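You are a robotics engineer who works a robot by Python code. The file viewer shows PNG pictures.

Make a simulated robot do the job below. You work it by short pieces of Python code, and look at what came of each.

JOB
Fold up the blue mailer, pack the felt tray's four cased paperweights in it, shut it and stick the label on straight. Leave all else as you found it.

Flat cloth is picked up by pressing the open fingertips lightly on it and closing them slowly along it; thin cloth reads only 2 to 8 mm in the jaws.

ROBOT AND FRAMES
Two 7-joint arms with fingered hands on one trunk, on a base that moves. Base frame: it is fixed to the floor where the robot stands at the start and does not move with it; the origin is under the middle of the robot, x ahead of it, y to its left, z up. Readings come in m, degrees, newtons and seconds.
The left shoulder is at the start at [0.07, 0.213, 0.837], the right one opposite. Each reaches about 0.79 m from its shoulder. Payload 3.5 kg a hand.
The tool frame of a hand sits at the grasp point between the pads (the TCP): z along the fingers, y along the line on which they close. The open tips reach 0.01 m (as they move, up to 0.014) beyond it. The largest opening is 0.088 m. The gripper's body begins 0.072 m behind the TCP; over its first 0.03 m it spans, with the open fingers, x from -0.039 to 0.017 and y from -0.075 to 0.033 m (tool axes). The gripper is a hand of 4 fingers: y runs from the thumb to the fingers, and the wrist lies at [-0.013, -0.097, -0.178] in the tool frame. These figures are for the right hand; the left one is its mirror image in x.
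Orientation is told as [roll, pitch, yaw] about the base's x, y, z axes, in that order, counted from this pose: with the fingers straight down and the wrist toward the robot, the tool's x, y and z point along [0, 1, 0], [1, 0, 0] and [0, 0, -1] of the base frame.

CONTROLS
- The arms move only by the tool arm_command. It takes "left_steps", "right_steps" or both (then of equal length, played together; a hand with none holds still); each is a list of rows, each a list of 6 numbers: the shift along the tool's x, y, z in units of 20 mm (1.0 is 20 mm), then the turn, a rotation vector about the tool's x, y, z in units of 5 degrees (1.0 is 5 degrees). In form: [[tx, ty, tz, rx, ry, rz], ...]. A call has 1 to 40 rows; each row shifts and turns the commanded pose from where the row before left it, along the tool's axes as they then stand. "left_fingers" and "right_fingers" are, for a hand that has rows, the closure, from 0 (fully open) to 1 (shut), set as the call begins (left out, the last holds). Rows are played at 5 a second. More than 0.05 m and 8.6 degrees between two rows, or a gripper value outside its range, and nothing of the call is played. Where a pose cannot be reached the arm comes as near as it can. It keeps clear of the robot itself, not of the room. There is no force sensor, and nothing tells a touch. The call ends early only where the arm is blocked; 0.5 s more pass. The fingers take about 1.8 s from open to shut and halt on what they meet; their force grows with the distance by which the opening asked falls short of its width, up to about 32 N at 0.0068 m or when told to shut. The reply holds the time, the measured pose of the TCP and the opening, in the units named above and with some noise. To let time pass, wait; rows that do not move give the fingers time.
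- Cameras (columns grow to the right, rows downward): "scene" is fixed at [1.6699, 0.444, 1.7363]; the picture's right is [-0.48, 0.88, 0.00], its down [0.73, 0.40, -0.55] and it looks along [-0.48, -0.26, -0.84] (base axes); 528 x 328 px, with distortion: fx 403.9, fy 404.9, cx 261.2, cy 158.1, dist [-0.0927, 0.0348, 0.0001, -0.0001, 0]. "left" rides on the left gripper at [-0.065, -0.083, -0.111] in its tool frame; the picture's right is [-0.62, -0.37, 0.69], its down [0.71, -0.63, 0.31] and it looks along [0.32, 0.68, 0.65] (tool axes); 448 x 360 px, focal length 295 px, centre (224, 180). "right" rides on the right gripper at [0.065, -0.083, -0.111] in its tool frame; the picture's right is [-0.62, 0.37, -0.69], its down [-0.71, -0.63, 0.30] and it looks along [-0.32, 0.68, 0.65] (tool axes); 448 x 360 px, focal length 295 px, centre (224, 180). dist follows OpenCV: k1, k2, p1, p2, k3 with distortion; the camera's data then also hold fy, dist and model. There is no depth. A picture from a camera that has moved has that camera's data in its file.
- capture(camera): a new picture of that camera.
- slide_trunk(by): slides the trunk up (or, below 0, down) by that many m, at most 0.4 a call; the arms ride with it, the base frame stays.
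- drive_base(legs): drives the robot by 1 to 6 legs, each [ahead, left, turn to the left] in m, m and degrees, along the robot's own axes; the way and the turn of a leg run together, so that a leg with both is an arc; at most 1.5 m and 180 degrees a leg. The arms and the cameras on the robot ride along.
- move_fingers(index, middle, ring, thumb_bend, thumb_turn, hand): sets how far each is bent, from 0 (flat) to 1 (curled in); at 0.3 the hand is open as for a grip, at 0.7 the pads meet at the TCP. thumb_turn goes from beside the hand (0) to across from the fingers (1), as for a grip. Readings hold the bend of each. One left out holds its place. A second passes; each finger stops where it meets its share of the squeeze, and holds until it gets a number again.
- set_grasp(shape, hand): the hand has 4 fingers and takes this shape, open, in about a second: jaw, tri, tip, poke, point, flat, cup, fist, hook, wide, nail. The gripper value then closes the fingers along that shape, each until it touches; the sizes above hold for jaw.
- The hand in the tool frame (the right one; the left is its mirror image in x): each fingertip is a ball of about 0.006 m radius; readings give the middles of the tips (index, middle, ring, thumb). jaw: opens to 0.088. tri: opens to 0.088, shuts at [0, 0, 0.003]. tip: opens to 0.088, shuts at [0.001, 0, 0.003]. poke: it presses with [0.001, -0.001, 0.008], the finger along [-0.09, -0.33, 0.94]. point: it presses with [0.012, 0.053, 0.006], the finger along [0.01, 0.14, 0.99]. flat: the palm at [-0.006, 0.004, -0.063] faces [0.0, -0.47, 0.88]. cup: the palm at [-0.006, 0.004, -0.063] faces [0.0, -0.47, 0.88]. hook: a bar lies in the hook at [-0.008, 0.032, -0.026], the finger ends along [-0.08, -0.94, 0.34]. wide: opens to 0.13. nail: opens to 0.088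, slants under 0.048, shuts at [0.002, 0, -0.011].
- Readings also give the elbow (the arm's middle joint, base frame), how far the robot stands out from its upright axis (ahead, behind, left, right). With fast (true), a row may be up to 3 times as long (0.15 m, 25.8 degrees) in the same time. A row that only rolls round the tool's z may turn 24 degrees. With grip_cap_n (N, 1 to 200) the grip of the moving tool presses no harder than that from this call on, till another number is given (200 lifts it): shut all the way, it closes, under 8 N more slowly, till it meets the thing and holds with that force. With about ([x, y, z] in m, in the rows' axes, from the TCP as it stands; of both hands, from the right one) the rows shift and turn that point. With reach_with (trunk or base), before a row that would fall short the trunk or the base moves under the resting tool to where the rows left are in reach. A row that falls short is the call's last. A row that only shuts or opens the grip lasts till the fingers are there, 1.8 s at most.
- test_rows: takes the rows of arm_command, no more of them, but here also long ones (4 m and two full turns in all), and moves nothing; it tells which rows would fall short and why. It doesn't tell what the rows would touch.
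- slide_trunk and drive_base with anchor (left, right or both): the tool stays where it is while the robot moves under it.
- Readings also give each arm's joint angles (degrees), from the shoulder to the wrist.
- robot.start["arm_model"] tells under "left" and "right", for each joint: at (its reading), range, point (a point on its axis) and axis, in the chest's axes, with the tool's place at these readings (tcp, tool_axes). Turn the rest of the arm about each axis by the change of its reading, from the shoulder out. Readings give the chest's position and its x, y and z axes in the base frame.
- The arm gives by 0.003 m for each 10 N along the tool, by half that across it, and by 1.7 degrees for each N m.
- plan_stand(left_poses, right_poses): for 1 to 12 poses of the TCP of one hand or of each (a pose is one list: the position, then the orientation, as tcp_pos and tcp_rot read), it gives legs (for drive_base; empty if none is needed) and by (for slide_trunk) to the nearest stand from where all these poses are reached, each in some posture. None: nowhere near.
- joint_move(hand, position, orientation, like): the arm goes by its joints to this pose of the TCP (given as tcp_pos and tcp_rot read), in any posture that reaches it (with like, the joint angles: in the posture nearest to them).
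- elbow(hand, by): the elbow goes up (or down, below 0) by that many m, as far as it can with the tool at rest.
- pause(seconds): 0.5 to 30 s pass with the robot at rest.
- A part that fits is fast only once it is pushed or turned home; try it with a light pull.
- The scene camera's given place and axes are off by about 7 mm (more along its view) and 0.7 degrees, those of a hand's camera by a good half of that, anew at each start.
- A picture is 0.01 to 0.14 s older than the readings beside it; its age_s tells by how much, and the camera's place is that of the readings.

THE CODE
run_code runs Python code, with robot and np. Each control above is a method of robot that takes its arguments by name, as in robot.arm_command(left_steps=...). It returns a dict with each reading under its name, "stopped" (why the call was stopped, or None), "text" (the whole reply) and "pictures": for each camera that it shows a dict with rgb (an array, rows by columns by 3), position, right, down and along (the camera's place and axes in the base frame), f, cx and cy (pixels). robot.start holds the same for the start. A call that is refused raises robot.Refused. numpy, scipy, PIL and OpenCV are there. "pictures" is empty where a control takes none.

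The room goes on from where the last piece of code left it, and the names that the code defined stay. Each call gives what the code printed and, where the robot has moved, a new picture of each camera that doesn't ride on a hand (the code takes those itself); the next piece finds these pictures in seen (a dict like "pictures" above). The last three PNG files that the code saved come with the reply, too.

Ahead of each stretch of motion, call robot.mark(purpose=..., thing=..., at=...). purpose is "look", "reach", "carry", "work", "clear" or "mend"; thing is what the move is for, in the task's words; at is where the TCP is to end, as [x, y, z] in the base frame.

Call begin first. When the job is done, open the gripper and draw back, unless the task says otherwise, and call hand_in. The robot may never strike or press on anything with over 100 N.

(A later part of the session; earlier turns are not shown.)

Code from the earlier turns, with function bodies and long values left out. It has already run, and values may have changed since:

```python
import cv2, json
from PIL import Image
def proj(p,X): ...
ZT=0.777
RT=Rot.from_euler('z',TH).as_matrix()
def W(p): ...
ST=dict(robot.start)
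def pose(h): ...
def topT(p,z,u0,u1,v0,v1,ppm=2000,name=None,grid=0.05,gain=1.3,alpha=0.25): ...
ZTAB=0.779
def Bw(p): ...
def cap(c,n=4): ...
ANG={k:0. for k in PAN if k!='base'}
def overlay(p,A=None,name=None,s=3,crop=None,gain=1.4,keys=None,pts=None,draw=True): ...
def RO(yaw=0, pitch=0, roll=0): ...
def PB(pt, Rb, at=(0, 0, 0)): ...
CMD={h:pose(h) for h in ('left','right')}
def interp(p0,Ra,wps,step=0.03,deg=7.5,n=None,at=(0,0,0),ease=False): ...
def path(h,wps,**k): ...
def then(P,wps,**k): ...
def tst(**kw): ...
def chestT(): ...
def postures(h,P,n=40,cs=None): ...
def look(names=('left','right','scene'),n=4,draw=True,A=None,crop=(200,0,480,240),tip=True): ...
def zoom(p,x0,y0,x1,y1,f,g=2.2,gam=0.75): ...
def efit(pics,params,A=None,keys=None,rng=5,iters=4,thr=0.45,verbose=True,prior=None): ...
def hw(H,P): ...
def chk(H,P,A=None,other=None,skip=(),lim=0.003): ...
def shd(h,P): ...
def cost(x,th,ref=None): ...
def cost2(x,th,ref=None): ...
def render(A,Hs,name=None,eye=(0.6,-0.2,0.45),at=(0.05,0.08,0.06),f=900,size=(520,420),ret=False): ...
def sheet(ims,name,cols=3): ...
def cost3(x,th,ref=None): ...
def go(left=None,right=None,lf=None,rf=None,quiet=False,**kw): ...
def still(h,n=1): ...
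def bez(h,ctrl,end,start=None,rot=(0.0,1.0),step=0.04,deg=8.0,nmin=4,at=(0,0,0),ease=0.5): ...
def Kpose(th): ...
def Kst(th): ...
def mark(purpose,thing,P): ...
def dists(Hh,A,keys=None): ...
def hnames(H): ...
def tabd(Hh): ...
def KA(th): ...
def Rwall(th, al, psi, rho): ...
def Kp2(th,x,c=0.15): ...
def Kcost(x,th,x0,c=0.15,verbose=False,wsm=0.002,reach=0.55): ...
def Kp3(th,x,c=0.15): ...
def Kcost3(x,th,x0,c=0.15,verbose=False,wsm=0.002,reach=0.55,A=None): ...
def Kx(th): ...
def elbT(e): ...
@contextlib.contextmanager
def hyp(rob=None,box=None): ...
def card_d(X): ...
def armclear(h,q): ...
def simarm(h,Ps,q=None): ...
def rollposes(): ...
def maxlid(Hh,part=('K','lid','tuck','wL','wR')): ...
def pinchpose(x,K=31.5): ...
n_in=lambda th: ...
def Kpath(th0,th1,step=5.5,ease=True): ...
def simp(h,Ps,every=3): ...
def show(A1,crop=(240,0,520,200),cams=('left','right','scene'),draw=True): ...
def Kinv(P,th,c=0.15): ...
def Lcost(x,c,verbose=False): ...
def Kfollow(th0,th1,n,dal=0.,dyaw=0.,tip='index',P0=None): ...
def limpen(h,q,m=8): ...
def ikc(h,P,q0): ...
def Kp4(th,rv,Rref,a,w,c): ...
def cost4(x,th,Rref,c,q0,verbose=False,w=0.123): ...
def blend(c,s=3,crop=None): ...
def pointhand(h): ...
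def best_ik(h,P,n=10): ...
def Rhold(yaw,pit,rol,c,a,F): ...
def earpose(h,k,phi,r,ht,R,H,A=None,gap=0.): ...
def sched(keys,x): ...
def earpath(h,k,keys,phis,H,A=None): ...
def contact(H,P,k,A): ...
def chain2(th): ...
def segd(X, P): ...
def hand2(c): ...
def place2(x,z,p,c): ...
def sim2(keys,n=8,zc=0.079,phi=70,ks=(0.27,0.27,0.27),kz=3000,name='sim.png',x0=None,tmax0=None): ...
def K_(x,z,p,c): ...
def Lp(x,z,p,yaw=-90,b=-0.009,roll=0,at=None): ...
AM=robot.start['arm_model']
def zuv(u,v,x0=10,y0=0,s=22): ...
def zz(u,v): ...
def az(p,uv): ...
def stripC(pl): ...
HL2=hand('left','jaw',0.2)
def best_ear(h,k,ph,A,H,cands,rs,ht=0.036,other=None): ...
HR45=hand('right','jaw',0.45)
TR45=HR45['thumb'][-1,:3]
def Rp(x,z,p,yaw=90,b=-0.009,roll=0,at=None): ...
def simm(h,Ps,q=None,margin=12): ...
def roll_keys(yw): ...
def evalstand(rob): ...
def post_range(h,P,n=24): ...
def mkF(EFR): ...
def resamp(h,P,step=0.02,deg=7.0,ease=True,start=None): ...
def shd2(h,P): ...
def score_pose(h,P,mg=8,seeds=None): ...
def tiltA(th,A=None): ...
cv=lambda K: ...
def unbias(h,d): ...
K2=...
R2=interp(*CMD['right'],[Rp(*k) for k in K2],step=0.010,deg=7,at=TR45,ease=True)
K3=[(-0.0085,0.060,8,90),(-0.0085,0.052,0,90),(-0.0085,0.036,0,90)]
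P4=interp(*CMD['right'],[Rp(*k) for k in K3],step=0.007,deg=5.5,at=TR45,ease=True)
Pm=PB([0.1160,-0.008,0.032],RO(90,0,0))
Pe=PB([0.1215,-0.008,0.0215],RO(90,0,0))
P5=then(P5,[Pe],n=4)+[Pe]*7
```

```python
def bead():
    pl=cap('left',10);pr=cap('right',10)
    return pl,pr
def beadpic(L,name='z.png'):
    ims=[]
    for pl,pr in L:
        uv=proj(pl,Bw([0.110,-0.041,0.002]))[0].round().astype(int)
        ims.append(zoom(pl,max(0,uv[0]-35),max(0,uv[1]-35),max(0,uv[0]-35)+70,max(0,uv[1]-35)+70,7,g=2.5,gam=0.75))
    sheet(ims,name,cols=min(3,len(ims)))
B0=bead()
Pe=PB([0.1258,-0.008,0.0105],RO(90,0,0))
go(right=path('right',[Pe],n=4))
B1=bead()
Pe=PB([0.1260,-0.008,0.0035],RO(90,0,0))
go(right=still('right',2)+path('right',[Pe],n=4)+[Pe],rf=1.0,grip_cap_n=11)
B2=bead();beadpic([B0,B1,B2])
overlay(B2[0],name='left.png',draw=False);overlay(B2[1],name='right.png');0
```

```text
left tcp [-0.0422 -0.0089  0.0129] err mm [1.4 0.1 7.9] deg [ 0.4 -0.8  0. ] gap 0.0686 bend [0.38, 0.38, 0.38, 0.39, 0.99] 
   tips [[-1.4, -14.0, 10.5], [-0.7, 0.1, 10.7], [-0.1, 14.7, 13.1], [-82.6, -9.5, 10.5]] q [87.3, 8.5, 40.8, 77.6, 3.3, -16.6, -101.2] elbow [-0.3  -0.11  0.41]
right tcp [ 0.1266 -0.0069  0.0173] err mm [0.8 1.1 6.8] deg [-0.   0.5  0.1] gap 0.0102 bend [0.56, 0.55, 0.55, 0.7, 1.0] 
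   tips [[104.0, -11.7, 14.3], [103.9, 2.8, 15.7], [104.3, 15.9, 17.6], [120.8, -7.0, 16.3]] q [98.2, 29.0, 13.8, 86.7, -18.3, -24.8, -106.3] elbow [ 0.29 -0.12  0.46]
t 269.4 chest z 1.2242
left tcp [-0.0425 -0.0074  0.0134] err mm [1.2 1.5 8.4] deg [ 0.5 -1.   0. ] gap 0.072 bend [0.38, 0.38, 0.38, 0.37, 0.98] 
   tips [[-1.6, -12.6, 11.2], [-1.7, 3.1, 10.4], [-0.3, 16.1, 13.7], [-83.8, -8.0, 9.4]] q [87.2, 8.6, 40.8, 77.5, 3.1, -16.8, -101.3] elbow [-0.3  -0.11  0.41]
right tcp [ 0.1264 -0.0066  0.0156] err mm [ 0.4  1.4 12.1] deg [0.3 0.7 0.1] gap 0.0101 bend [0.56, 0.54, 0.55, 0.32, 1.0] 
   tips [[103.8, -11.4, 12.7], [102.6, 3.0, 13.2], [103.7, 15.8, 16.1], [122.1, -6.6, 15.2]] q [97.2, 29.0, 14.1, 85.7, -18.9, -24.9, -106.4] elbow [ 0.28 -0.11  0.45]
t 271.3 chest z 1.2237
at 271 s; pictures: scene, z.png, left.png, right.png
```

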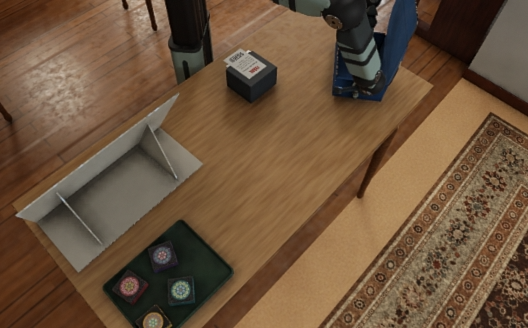

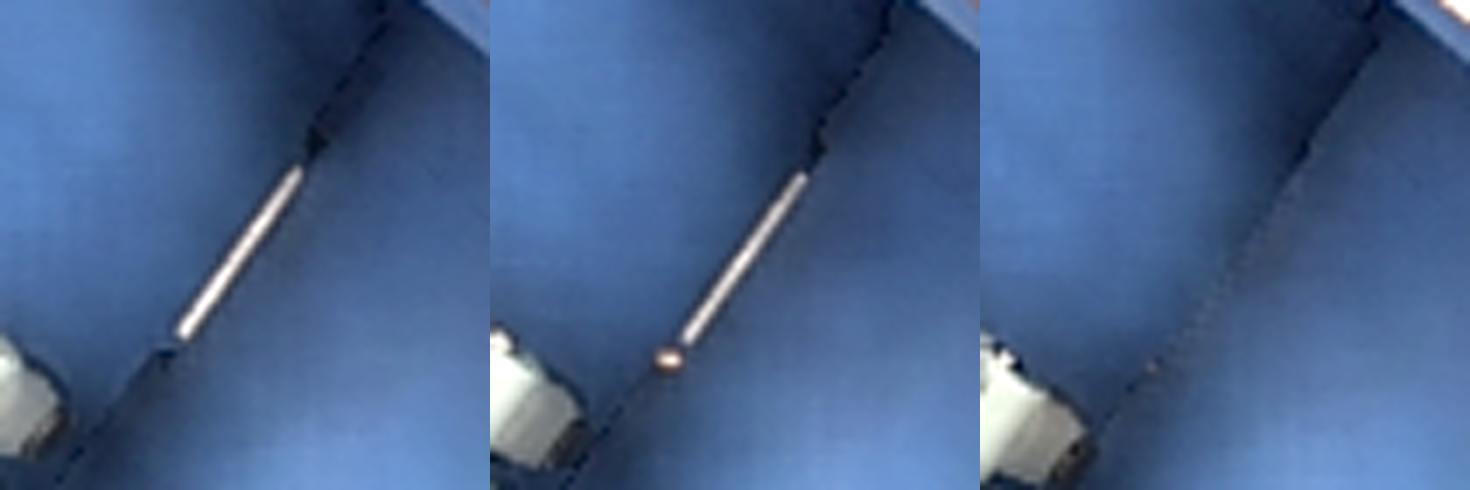

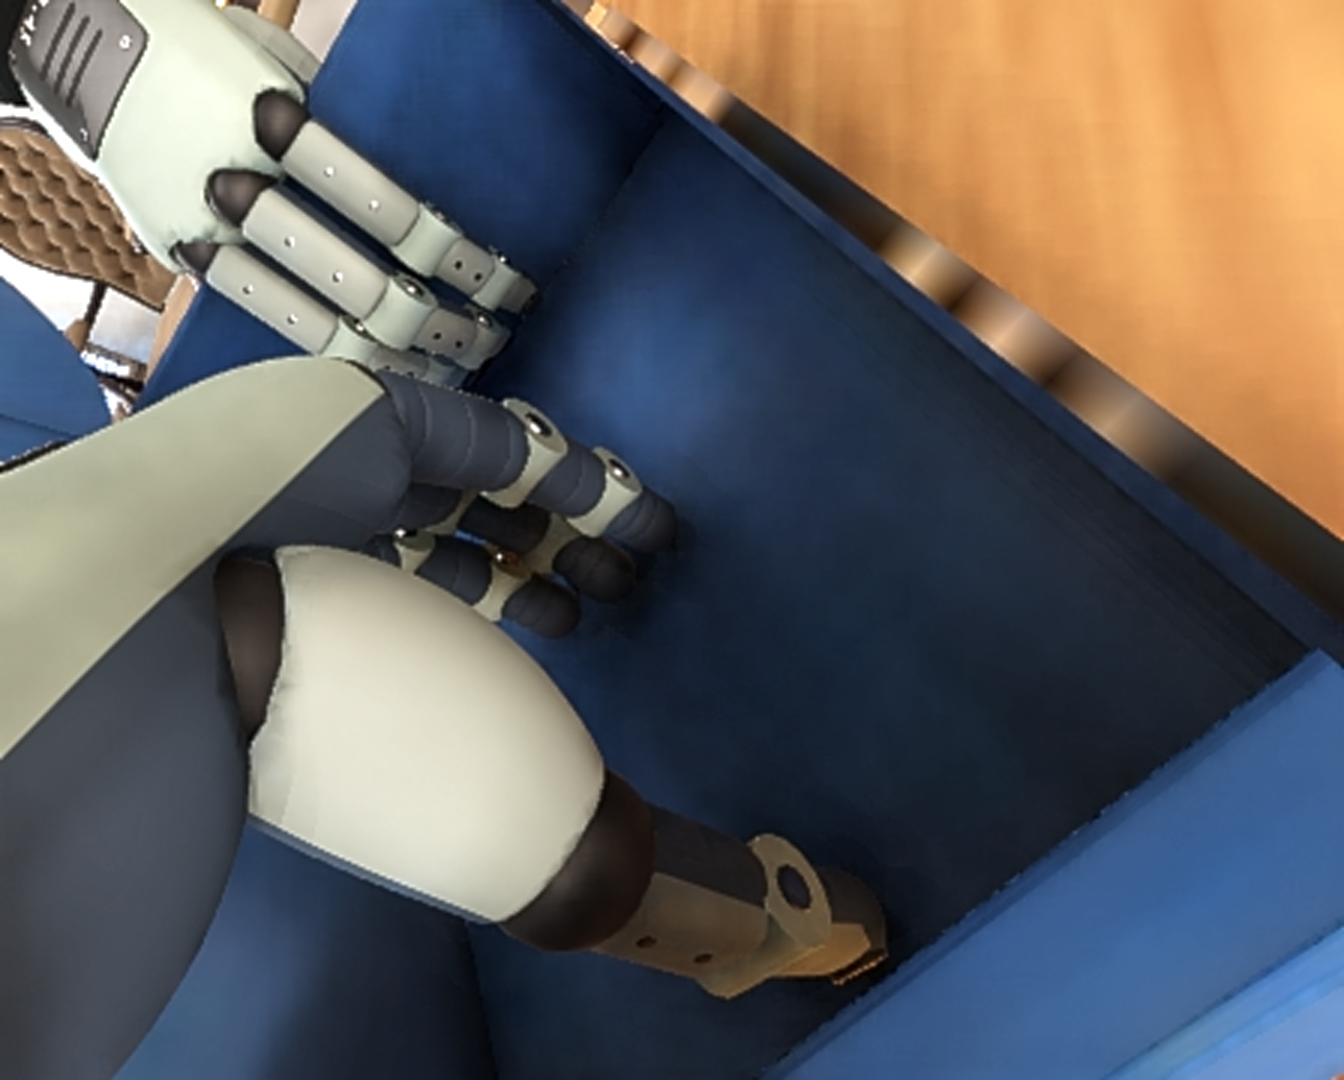

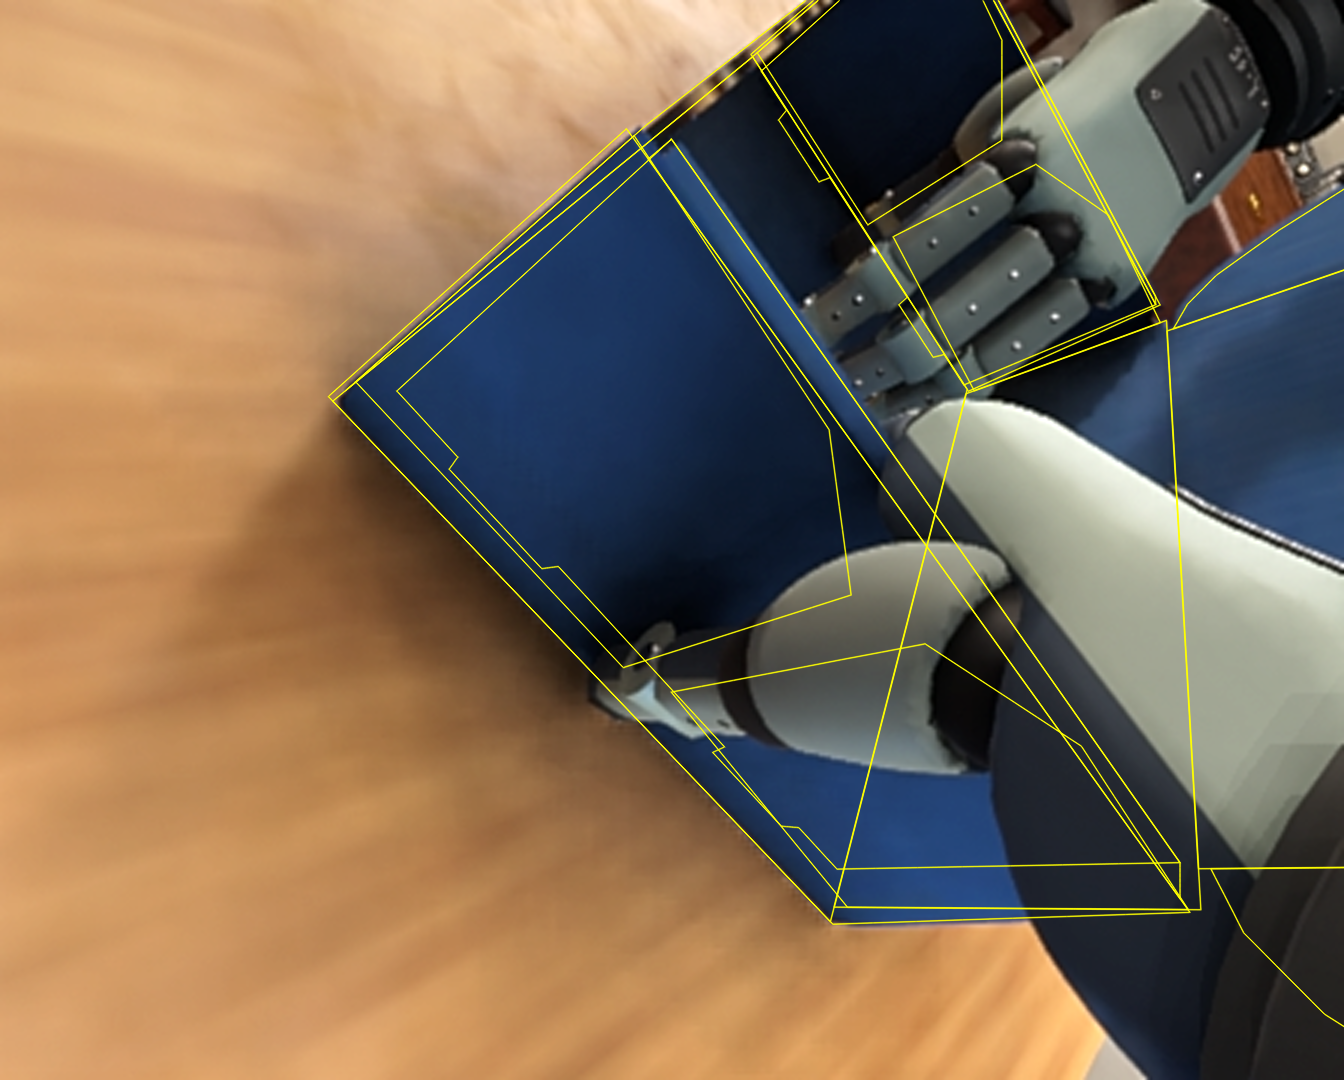

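```python
PRr=path('right',[PB([0.1262,-0.0075,0.0175],RO(90,0,0))],n=3)
LT=PB([-0.1158,-0.006,0.094],RO(-90,0,0))
PL=bez('left',[(-0.041,-0.008,0.115),(-0.05,-0.007,0.13),(-0.10,-0.006,0.115)],LT,step=0.03)
print({k:v for k,v in chk(HL2,resamp('left',PL,step=0.004)[6:],lim=0.012).items()})
if tst(left=PL,right=PRr):
    mark('reach','left side wall of the blue mailer',PB([-0.1158,-0.006,0.056],RO(-90,0,0)))
    go(left=still('left',2)+PL,right=PRr)
    B3=bead();overlay(B3[0],name='left.png',draw=False);overlay(B3[1],name='right.png',draw=False)
    uv=proj(B3[0],Bw([0.110,0,0.002]))[0].round().astype(int)
    Image.fromarray(zoom(B3[0],uv[0]-55,uv[1]-60,uv[0]+55,uv[1]+60,8,g=2.5,gam=0.75)).save('z.png')
```

```text
{'index-base': (10.0, 0), 'middle-base': (9.0, 0), 'thumb-base': (10.3, 0), 'middle-table': (11.5, 0)}
every row is in reach
left tcp [-0.1157 -0.0046  0.0937] err mm [ 0.1  1.4 -0.3] deg [-0.2 -0.1  0.3] gap 0.0724 bend [0.38, 0.37, 0.38, 0.37, 0.98] 
   tips [[-74.9, -9.7, 90.9], [-73.5, 4.9, 90.2], [-73.7, 19.0, 93.1], [-157.7, -5.1, 91.3]] q [101.8, 22.6, 40.4, 93.7, 8.2, -20.2, -103.4] elbow [-0.37 -0.13  0.48]
right tcp [ 0.1268 -0.0073  0.0196] err mm [0.6 0.2 2.1] deg [-0.2 -0.2  0.1] gap 0.0096 bend [0.55, 0.55, 0.56, 0.32, 1.0] 
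   tips [[104.2, -12.2, 16.3], [104.1, 1.5, 15.9], [104.0, 15.0, 19.5], [121.2, -7.2, 18.7]] q [98.8, 28.9, 13.2, 87.8, -18.2, -24.0, -106.4] elbow [ 0.29 -0.11  0.46]
t 274.3 chest z 1.2276
at 274 s; pictures: scene, left.png, right.png, z.png
```

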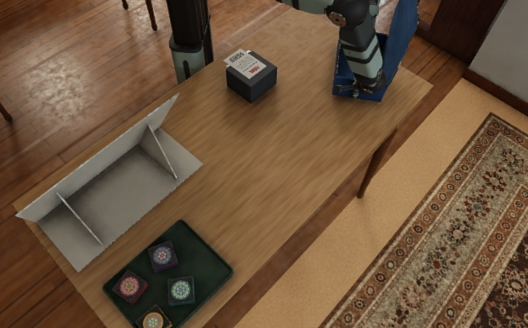

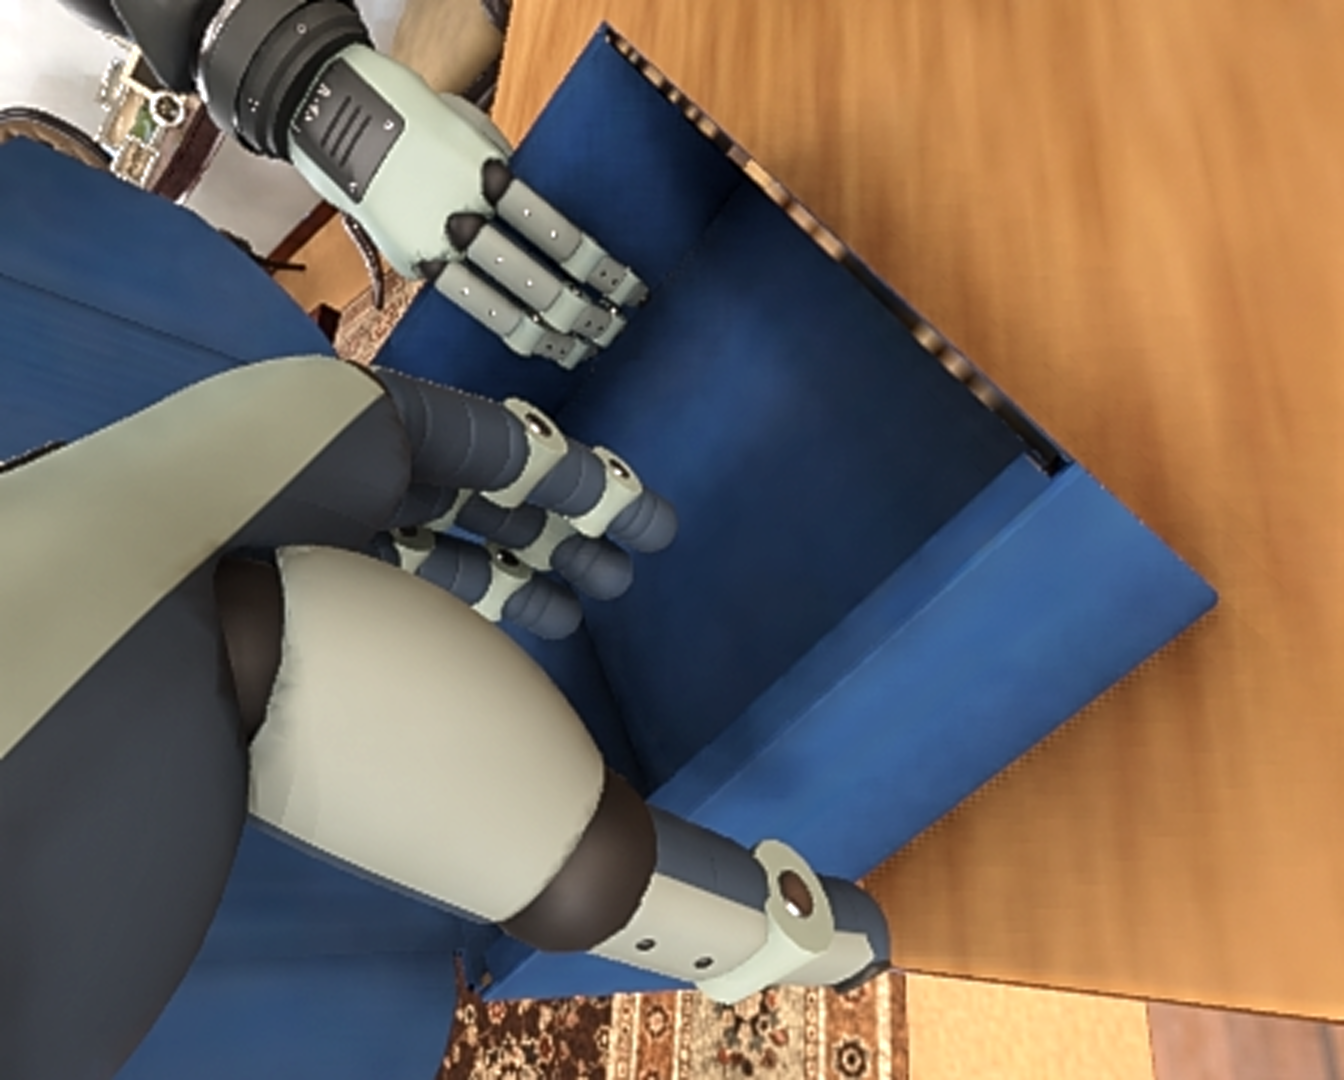

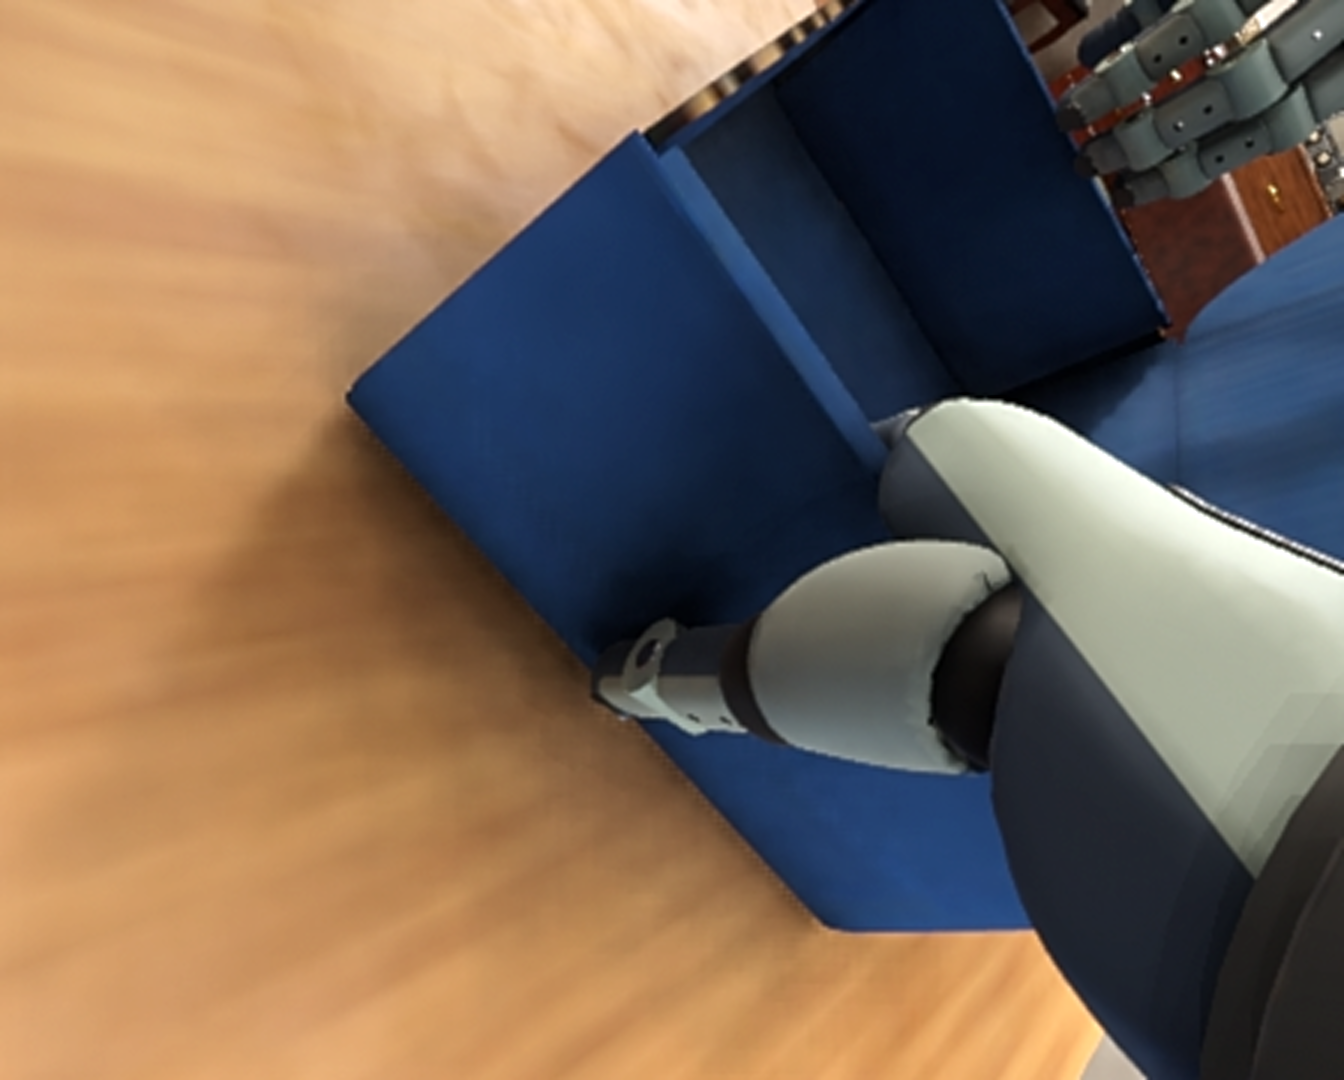

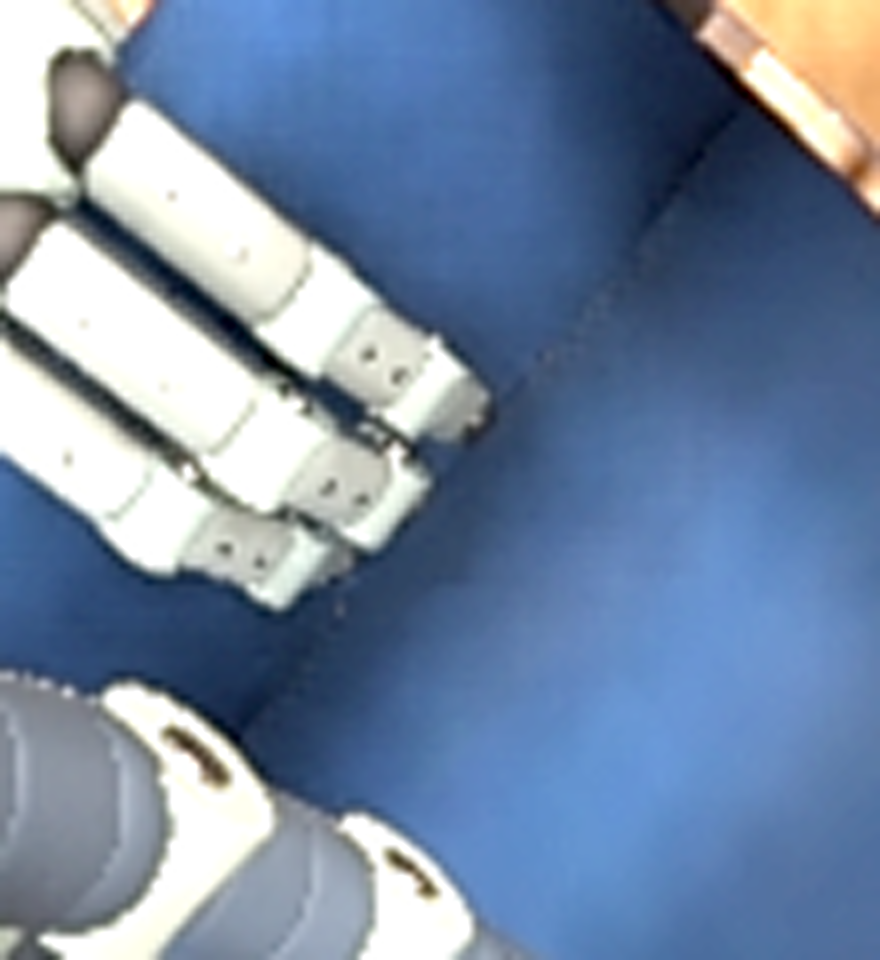

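```python
p0=robot.start['pictures']['scene']
Image.fromarray(cv2.resize(np.clip(p0['rgb']*1.5,0,255).astype(np.uint8),None,fx=3,fy=3,interpolation=cv2.INTER_CUBIC)).save('start.png')
ps=cap('scene',16)
topT(ps,0.04,0.86,1.18,0.33,0.62,ppm=3500,name='tray.png',grid=0.02,gain=2.0,alpha=0.15)
print(ST['text'][-700:])
import glob;print(sorted(glob.glob('*.png')))
```

```text
_gap: 0.0096
right_shape: jaw
right_bend: [0.55, 0.55, 0.56, 0.32, 1.0]
right_fingertips: [[0.0048, 0.0226, 0.0032], [-0.0089, 0.0227, 0.0036], [-0.0224, 0.0227, -0.0001], [-0.0002, 0.0056, 0.0009]]
right_joint angles: [98.8, 28.9, 13.2, 87.8, -18.2, -24.0, -106.4]
right_elbow: [0.9676, 0.2602, 1.2384]
left joints allow a turn about the tool's z of: [110.0, -170.0]
right joints allow a turn about the tool's z of: [290.0, -120.0]
trunk travel left (down, up): [-0.787, 0.053]
robot x, y, heading: [0.7736, -0.1814, 112.4]
stands out: [0.521, 0.265, 0.384, 0.418]
chest position: [0.7716, -0.1781, 1.2276]
chest axes: [[-0.3835, 0.9236, -0.0039], [-0.9236, -0.3835, 0.0005], [-0.0011, 0.0037, 1.0]]
['a.png', 'b.png', 'c.png', 'card.png', 'col.png', 'd_right.png', 'd_scene.png', 'during.png', 'fl1.png', 'fl2.png', 'l.png', 'left.png', 'r.png', 'right.png', 's.png', 'scene.png', 'sim.png', 'start.png', 'thumb.png', 'tl.png', 'top.png', 'topL.png', 'tray.png', 'ts.png', 'z.png', 'zoom.png']
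at 274 s; pictures: start.png, tray.png
```

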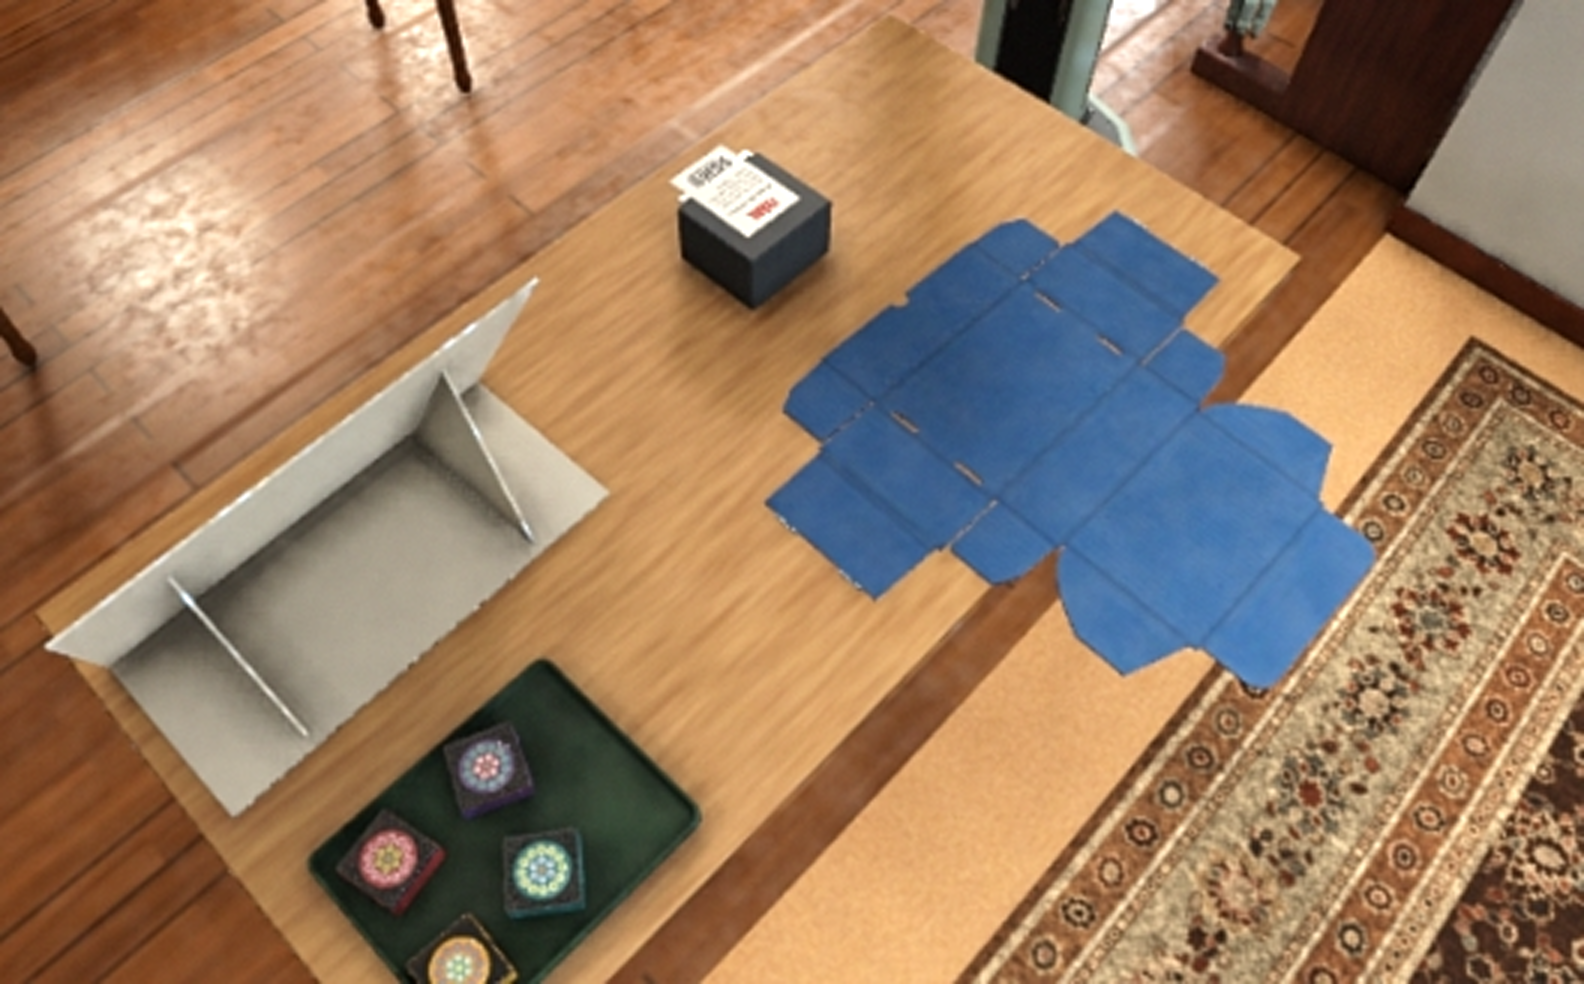

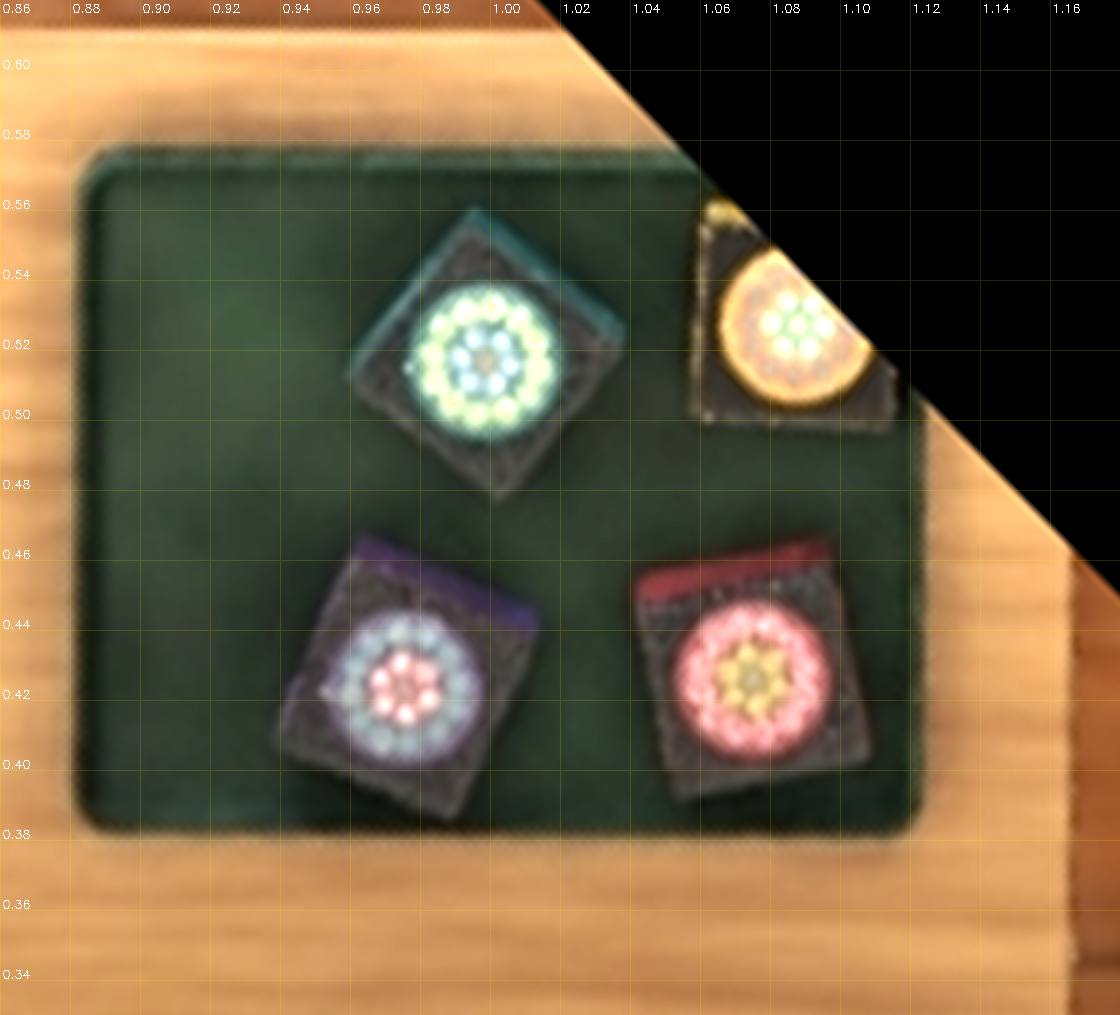

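```python
import os
print(os.getcwd())
for n in ('card.png','col.png'):
    im=Image.open(n);print(n,im.size);im.copy().save('v_'+n)
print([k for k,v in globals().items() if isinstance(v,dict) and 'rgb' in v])
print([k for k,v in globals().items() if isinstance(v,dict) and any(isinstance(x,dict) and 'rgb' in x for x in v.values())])
```

```text
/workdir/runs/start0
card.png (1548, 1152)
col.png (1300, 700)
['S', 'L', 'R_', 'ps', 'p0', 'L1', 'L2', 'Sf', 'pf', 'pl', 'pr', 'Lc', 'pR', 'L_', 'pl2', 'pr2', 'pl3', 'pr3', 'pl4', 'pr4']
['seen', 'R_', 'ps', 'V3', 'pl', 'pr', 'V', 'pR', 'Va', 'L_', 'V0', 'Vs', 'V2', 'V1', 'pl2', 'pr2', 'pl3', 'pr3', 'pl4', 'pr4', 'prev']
at 274 s; pictures: v_card.png, v_col.png
```

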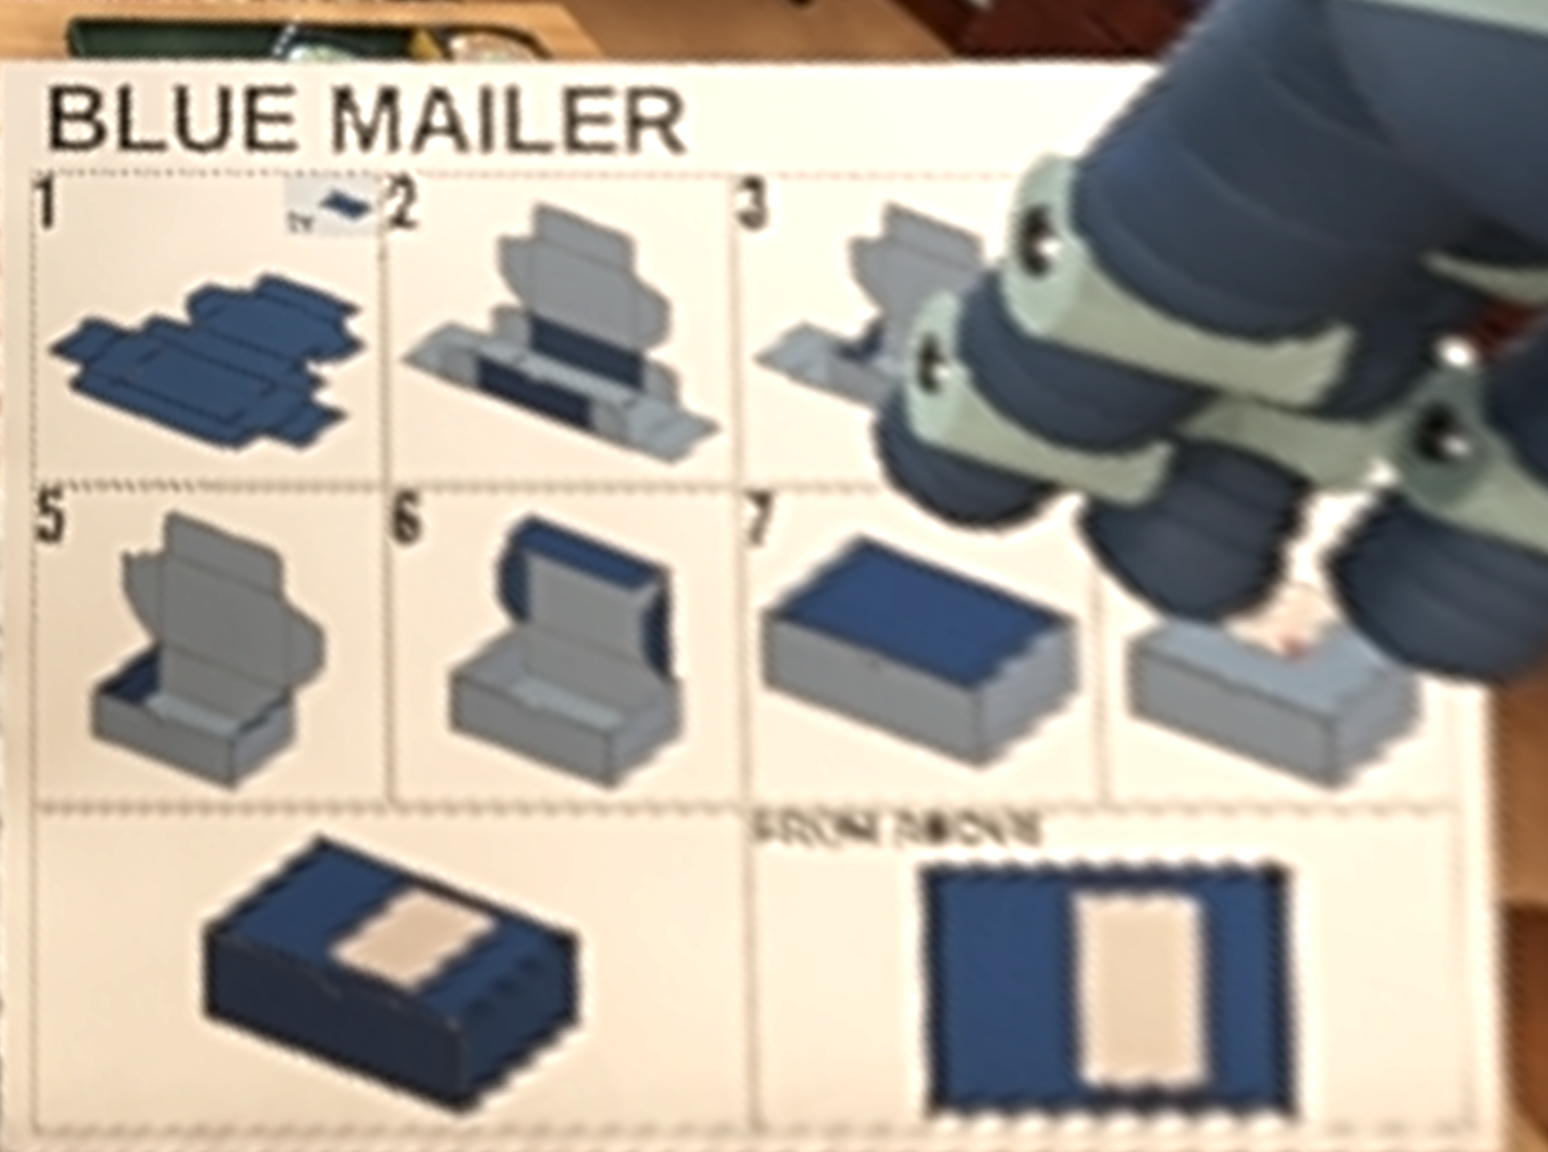

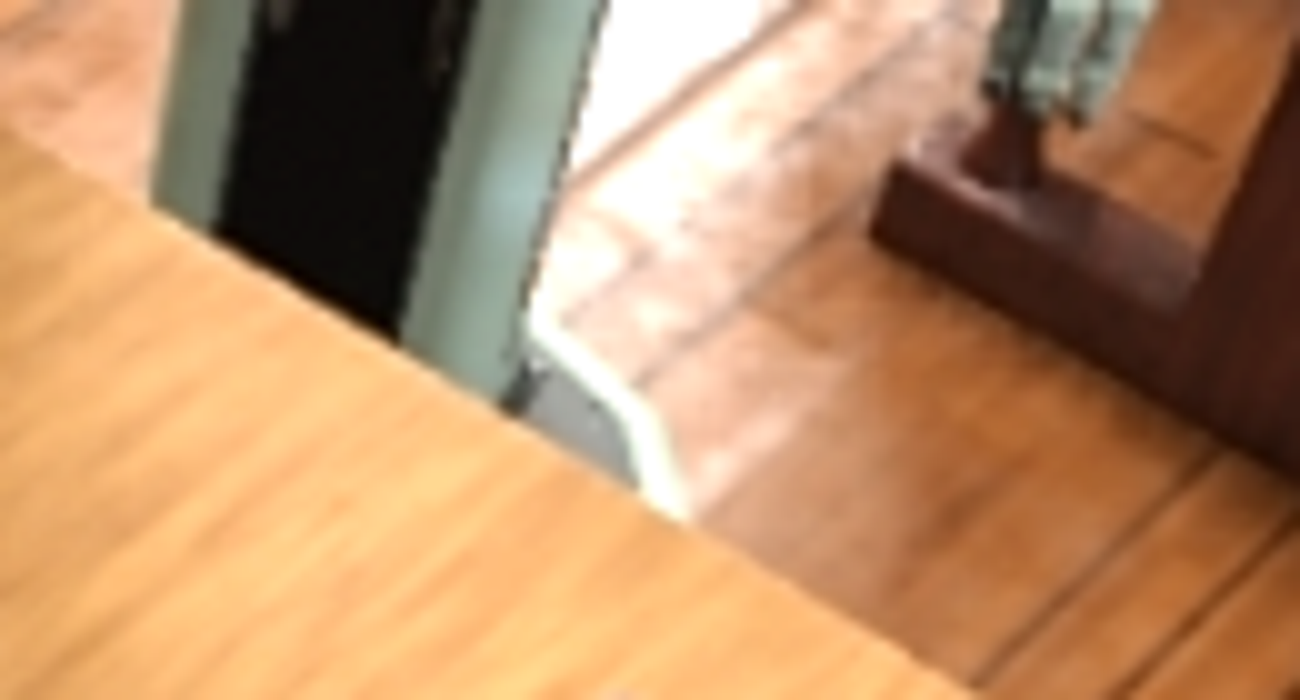

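```python
c,A=chestT()
for x in (-0.07,0,0.1,0.18):
    for y in (-0.12,0.12):
        zs=np.arange(0,-0.6,-0.01);uv=proj(ps,np.array([c+A@[x,y,z] for z in zs]));i=np.argmax(uv[:,1]>0);print(x,y,'visible below',zs[i].round(2),uv[i].round(0))
c0=np.array(robot.start['chest position'])
for x in (-0.07,0,0.1):
    zs=np.arange(0,-0.6,-0.01);uv=proj(p0,np.array([c0+[x,0,z] for z in zs]));i=np.argmax(uv[:,1]>0);print('start',x,zs[i].round(2),uv[i].round(0))
Image.fromarray(zoom(ps,130,0,400,130,5,g=1.8)).save('z.png')
```

```text
-0.07 -0.12 visible below -0.19 [187.   2.]
-0.07 0.12 visible below -0.36 [208.   2.]
0 -0.12 visible below -0.18 [211.   1.]
0 0.12 visible below -0.35 [228.   1.]
0.1 -0.12 visible below -0.17 [247.   1.]
0.1 0.12 visible below -0.34 [257.   1.]
0.18 -0.12 visible below -0.17 [276.   3.]
0.18 0.12 visible below -0.33 [280.   0.]
start -0.07 -0.33 [350.   1.]
start 0 -0.29 [347.   2.]
start 0.1 -0.22 [341.   0.]
at 274 s; pictures: z.png
```

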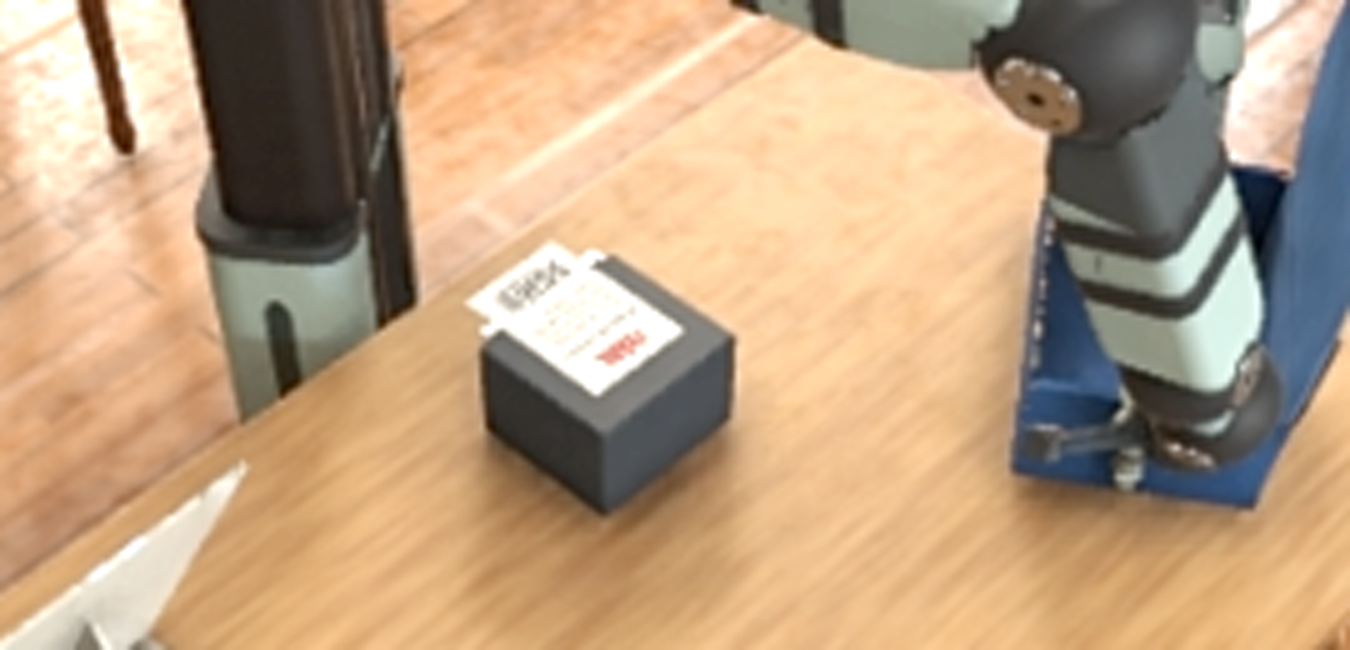

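```python
WT={'purple':(0.976,0.423,-22),'teal':(0.998,0.516,51),'red':(1.075,0.426,13),'yellow':(1.087,0.527,-2.5)}
def PT_(pt,yaw,pitch=0,roll=0,at=(0,0,0)):
    R=RT@RO(yaw,pitch,roll);return W([pt[0],pt[1],pt[2]+ZTAB-ZT])-R@np.array(at,float),R
print(np.round(AM['right']['range']).tolist())
for rob,box in [((0.62,0.02,90,1.273),(0.58,0.38,0)),((0.68,0.02,90,1.273),(0.58,0.38,0)),((0.68,0.02,100,1.273),(0.58,0.38,5)),((0.74,0.02,100,1.273),(0.58,0.38,10))]:
    with hyp(rob=rob,box=box):
        print(rob,box)
        for n,ys in (('purple',(68,)),('teal',(51,-39)),('red',(13,103)),('yellow',(-2.5,87.5))):
            for y in ys:
                P=PT_([*WT[n][:2],0.025],y);o=postures('right',P,n=10);
                cl=[armclear('right',q)[0] for _,q in o]
                print('  ',n,y,round(shd2('right',P),3),'card clr',(round(min(cl),3),round(max(cl),3)) if cl else None,end=';')
        print()
        print('   slots',[round(shd2('right',PB([a,b,0.025],RO(90,0,0))),3) for a in(-0.045,0.045) for b in(-0.034,0.034)],'wings',round(shd2('right',PB([0.14,0.10,0.16],RO(90,40,0))),3),round(shd2('left',PB([-0.14,0.10,0.16],RO(-90,40,0))),3))
```

```text
[[-66.0, 170.0], [-23.0, 147.0], [-147.0, 147.0], [2.0, 144.0], [-84.0, 84.0], [-115.0, 115.0], [-172.0, 172.0]]
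(0.62, 0.02, 90, 1.273) (0.58, 0.38, 0)
   purple 68 0.487 card clr (np.float64(-0.045), np.float64(0.084));   teal 51 0.537 card clr (np.float64(0.065), np.float64(0.094));   teal -39 0.465 card clr (np.float64(0.035), np.float64(0.107));   red 13 0.471 card clr (np.float64(-0.013), np.float64(0.04));   red 103 0.578 card clr (np.float64(-0.009), np.float64(0.052));   yellow -2.5 0.52 card clr (np.float64(0.02), np.float64(0.106));   yellow 87.5 0.639 card clr None;
   slots [np.float64(0.446), np.float64(0.49), np.float64(0.413), np.float64(0.46)] wings 0.487 0.506
(0.68, 0.02, 90, 1.273) (0.58, 0.38, 0)
   purple 68 0.461 card clr (np.float64(-0.044), np.float64(0.093));   teal 51 0.512 card clr (np.float64(0.069), np.float64(0.109));   teal -39 0.454 card clr (np.float64(0.014), np.float64(0.116));   red 13 0.438 card clr (np.float64(-0.047), np.float64(0.046));   red 103 0.546 card clr (np.float64(0.003), np.float64(0.089));   yellow -2.5 0.492 card clr (np.float64(0.018), np.float64(0.114));   yellow 87.5 0.608 card clr None;
   slots [np.float64(0.476), np.float64(0.518), np.float64(0.433), np.float64(0.478)] wings 0.481 0.528
(0.68, 0.02, 100, 1.273) (0.58, 0.38, 5)
   purple 68 0.444 card clr (np.float64(-0.045), np.float64(0.089));   teal 51 0.492 card clr (np.float64(0.082), np.float64(0.126));   teal -39 0.43 card clr (np.float64(0.069), np.float64(0.117));   red 13 0.427 card clr (np.float64(-0.041), np.float64(0.051));   red 103 0.53 card clr (np.float64(0.084), np.float64(0.109));   yellow -2.5 0.475 card clr (np.float64(0.049), np.float64(0.127));   yellow 87.5 0.59 card clr (np.float64(0.055), np.float64(0.08));
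   slots [np.float64(0.449), np.float64(0.492), np.float64(0.412), np.float64(0.458)] wings 0.475 0.535
(0.74, 0.02, 100, 1.273) (0.58, 0.38, 10)
   purple 68 0.422 card clr (np.float64(-0.044), np.float64(0.095));   teal 51 0.471 card clr (np.float64(0.088), np.float64(0.136));   teal -39 0.424 card clr (np.float64(0.1), np.float64(0.122));   red 13 0.398 card clr (np.float64(-0.044), np.float64(0.054));   red 103 0.5 card clr (np.float64(0.091), np.float64(0.131));   yellow -2.5 0.45 card clr (np.float64(0.051), np.float64(0.128));   yellow 87.5 0.561 card clr (np.float64(0.019), np.float64(0.117));
   slots [np.float64(0.486), np.float64(0.53), np.float64(0.445), np.float64(0.493)] wings 0.5 0.543
at 274 s; pictures: none, as the robot has not moved
```

```python
V={'left':B3[0],'right':B3[1],'scene':ps}
ANG.update(K=88,lid=-3)
f=efit([V['left'],V['right'],V['scene']],['da','db','dth','F','K','lid'],keys=['base','F','K','oL','oR','lid','wL','wR'],rng=5,iters=6)
show(f,crop=(280,0,480,180))
```

```text
{'da': (-1.4, 0.1), 'db': (3.1, 0.2), 'dth': (-1.7, 0.1), 'F': (91.7, 0.1), 'K': (84.1, 0.7), 'lid': (2.8, 1.4)} n [39, 97, 104] med 0.5
at 274 s; pictures: left.png, right.png, scene.png
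```

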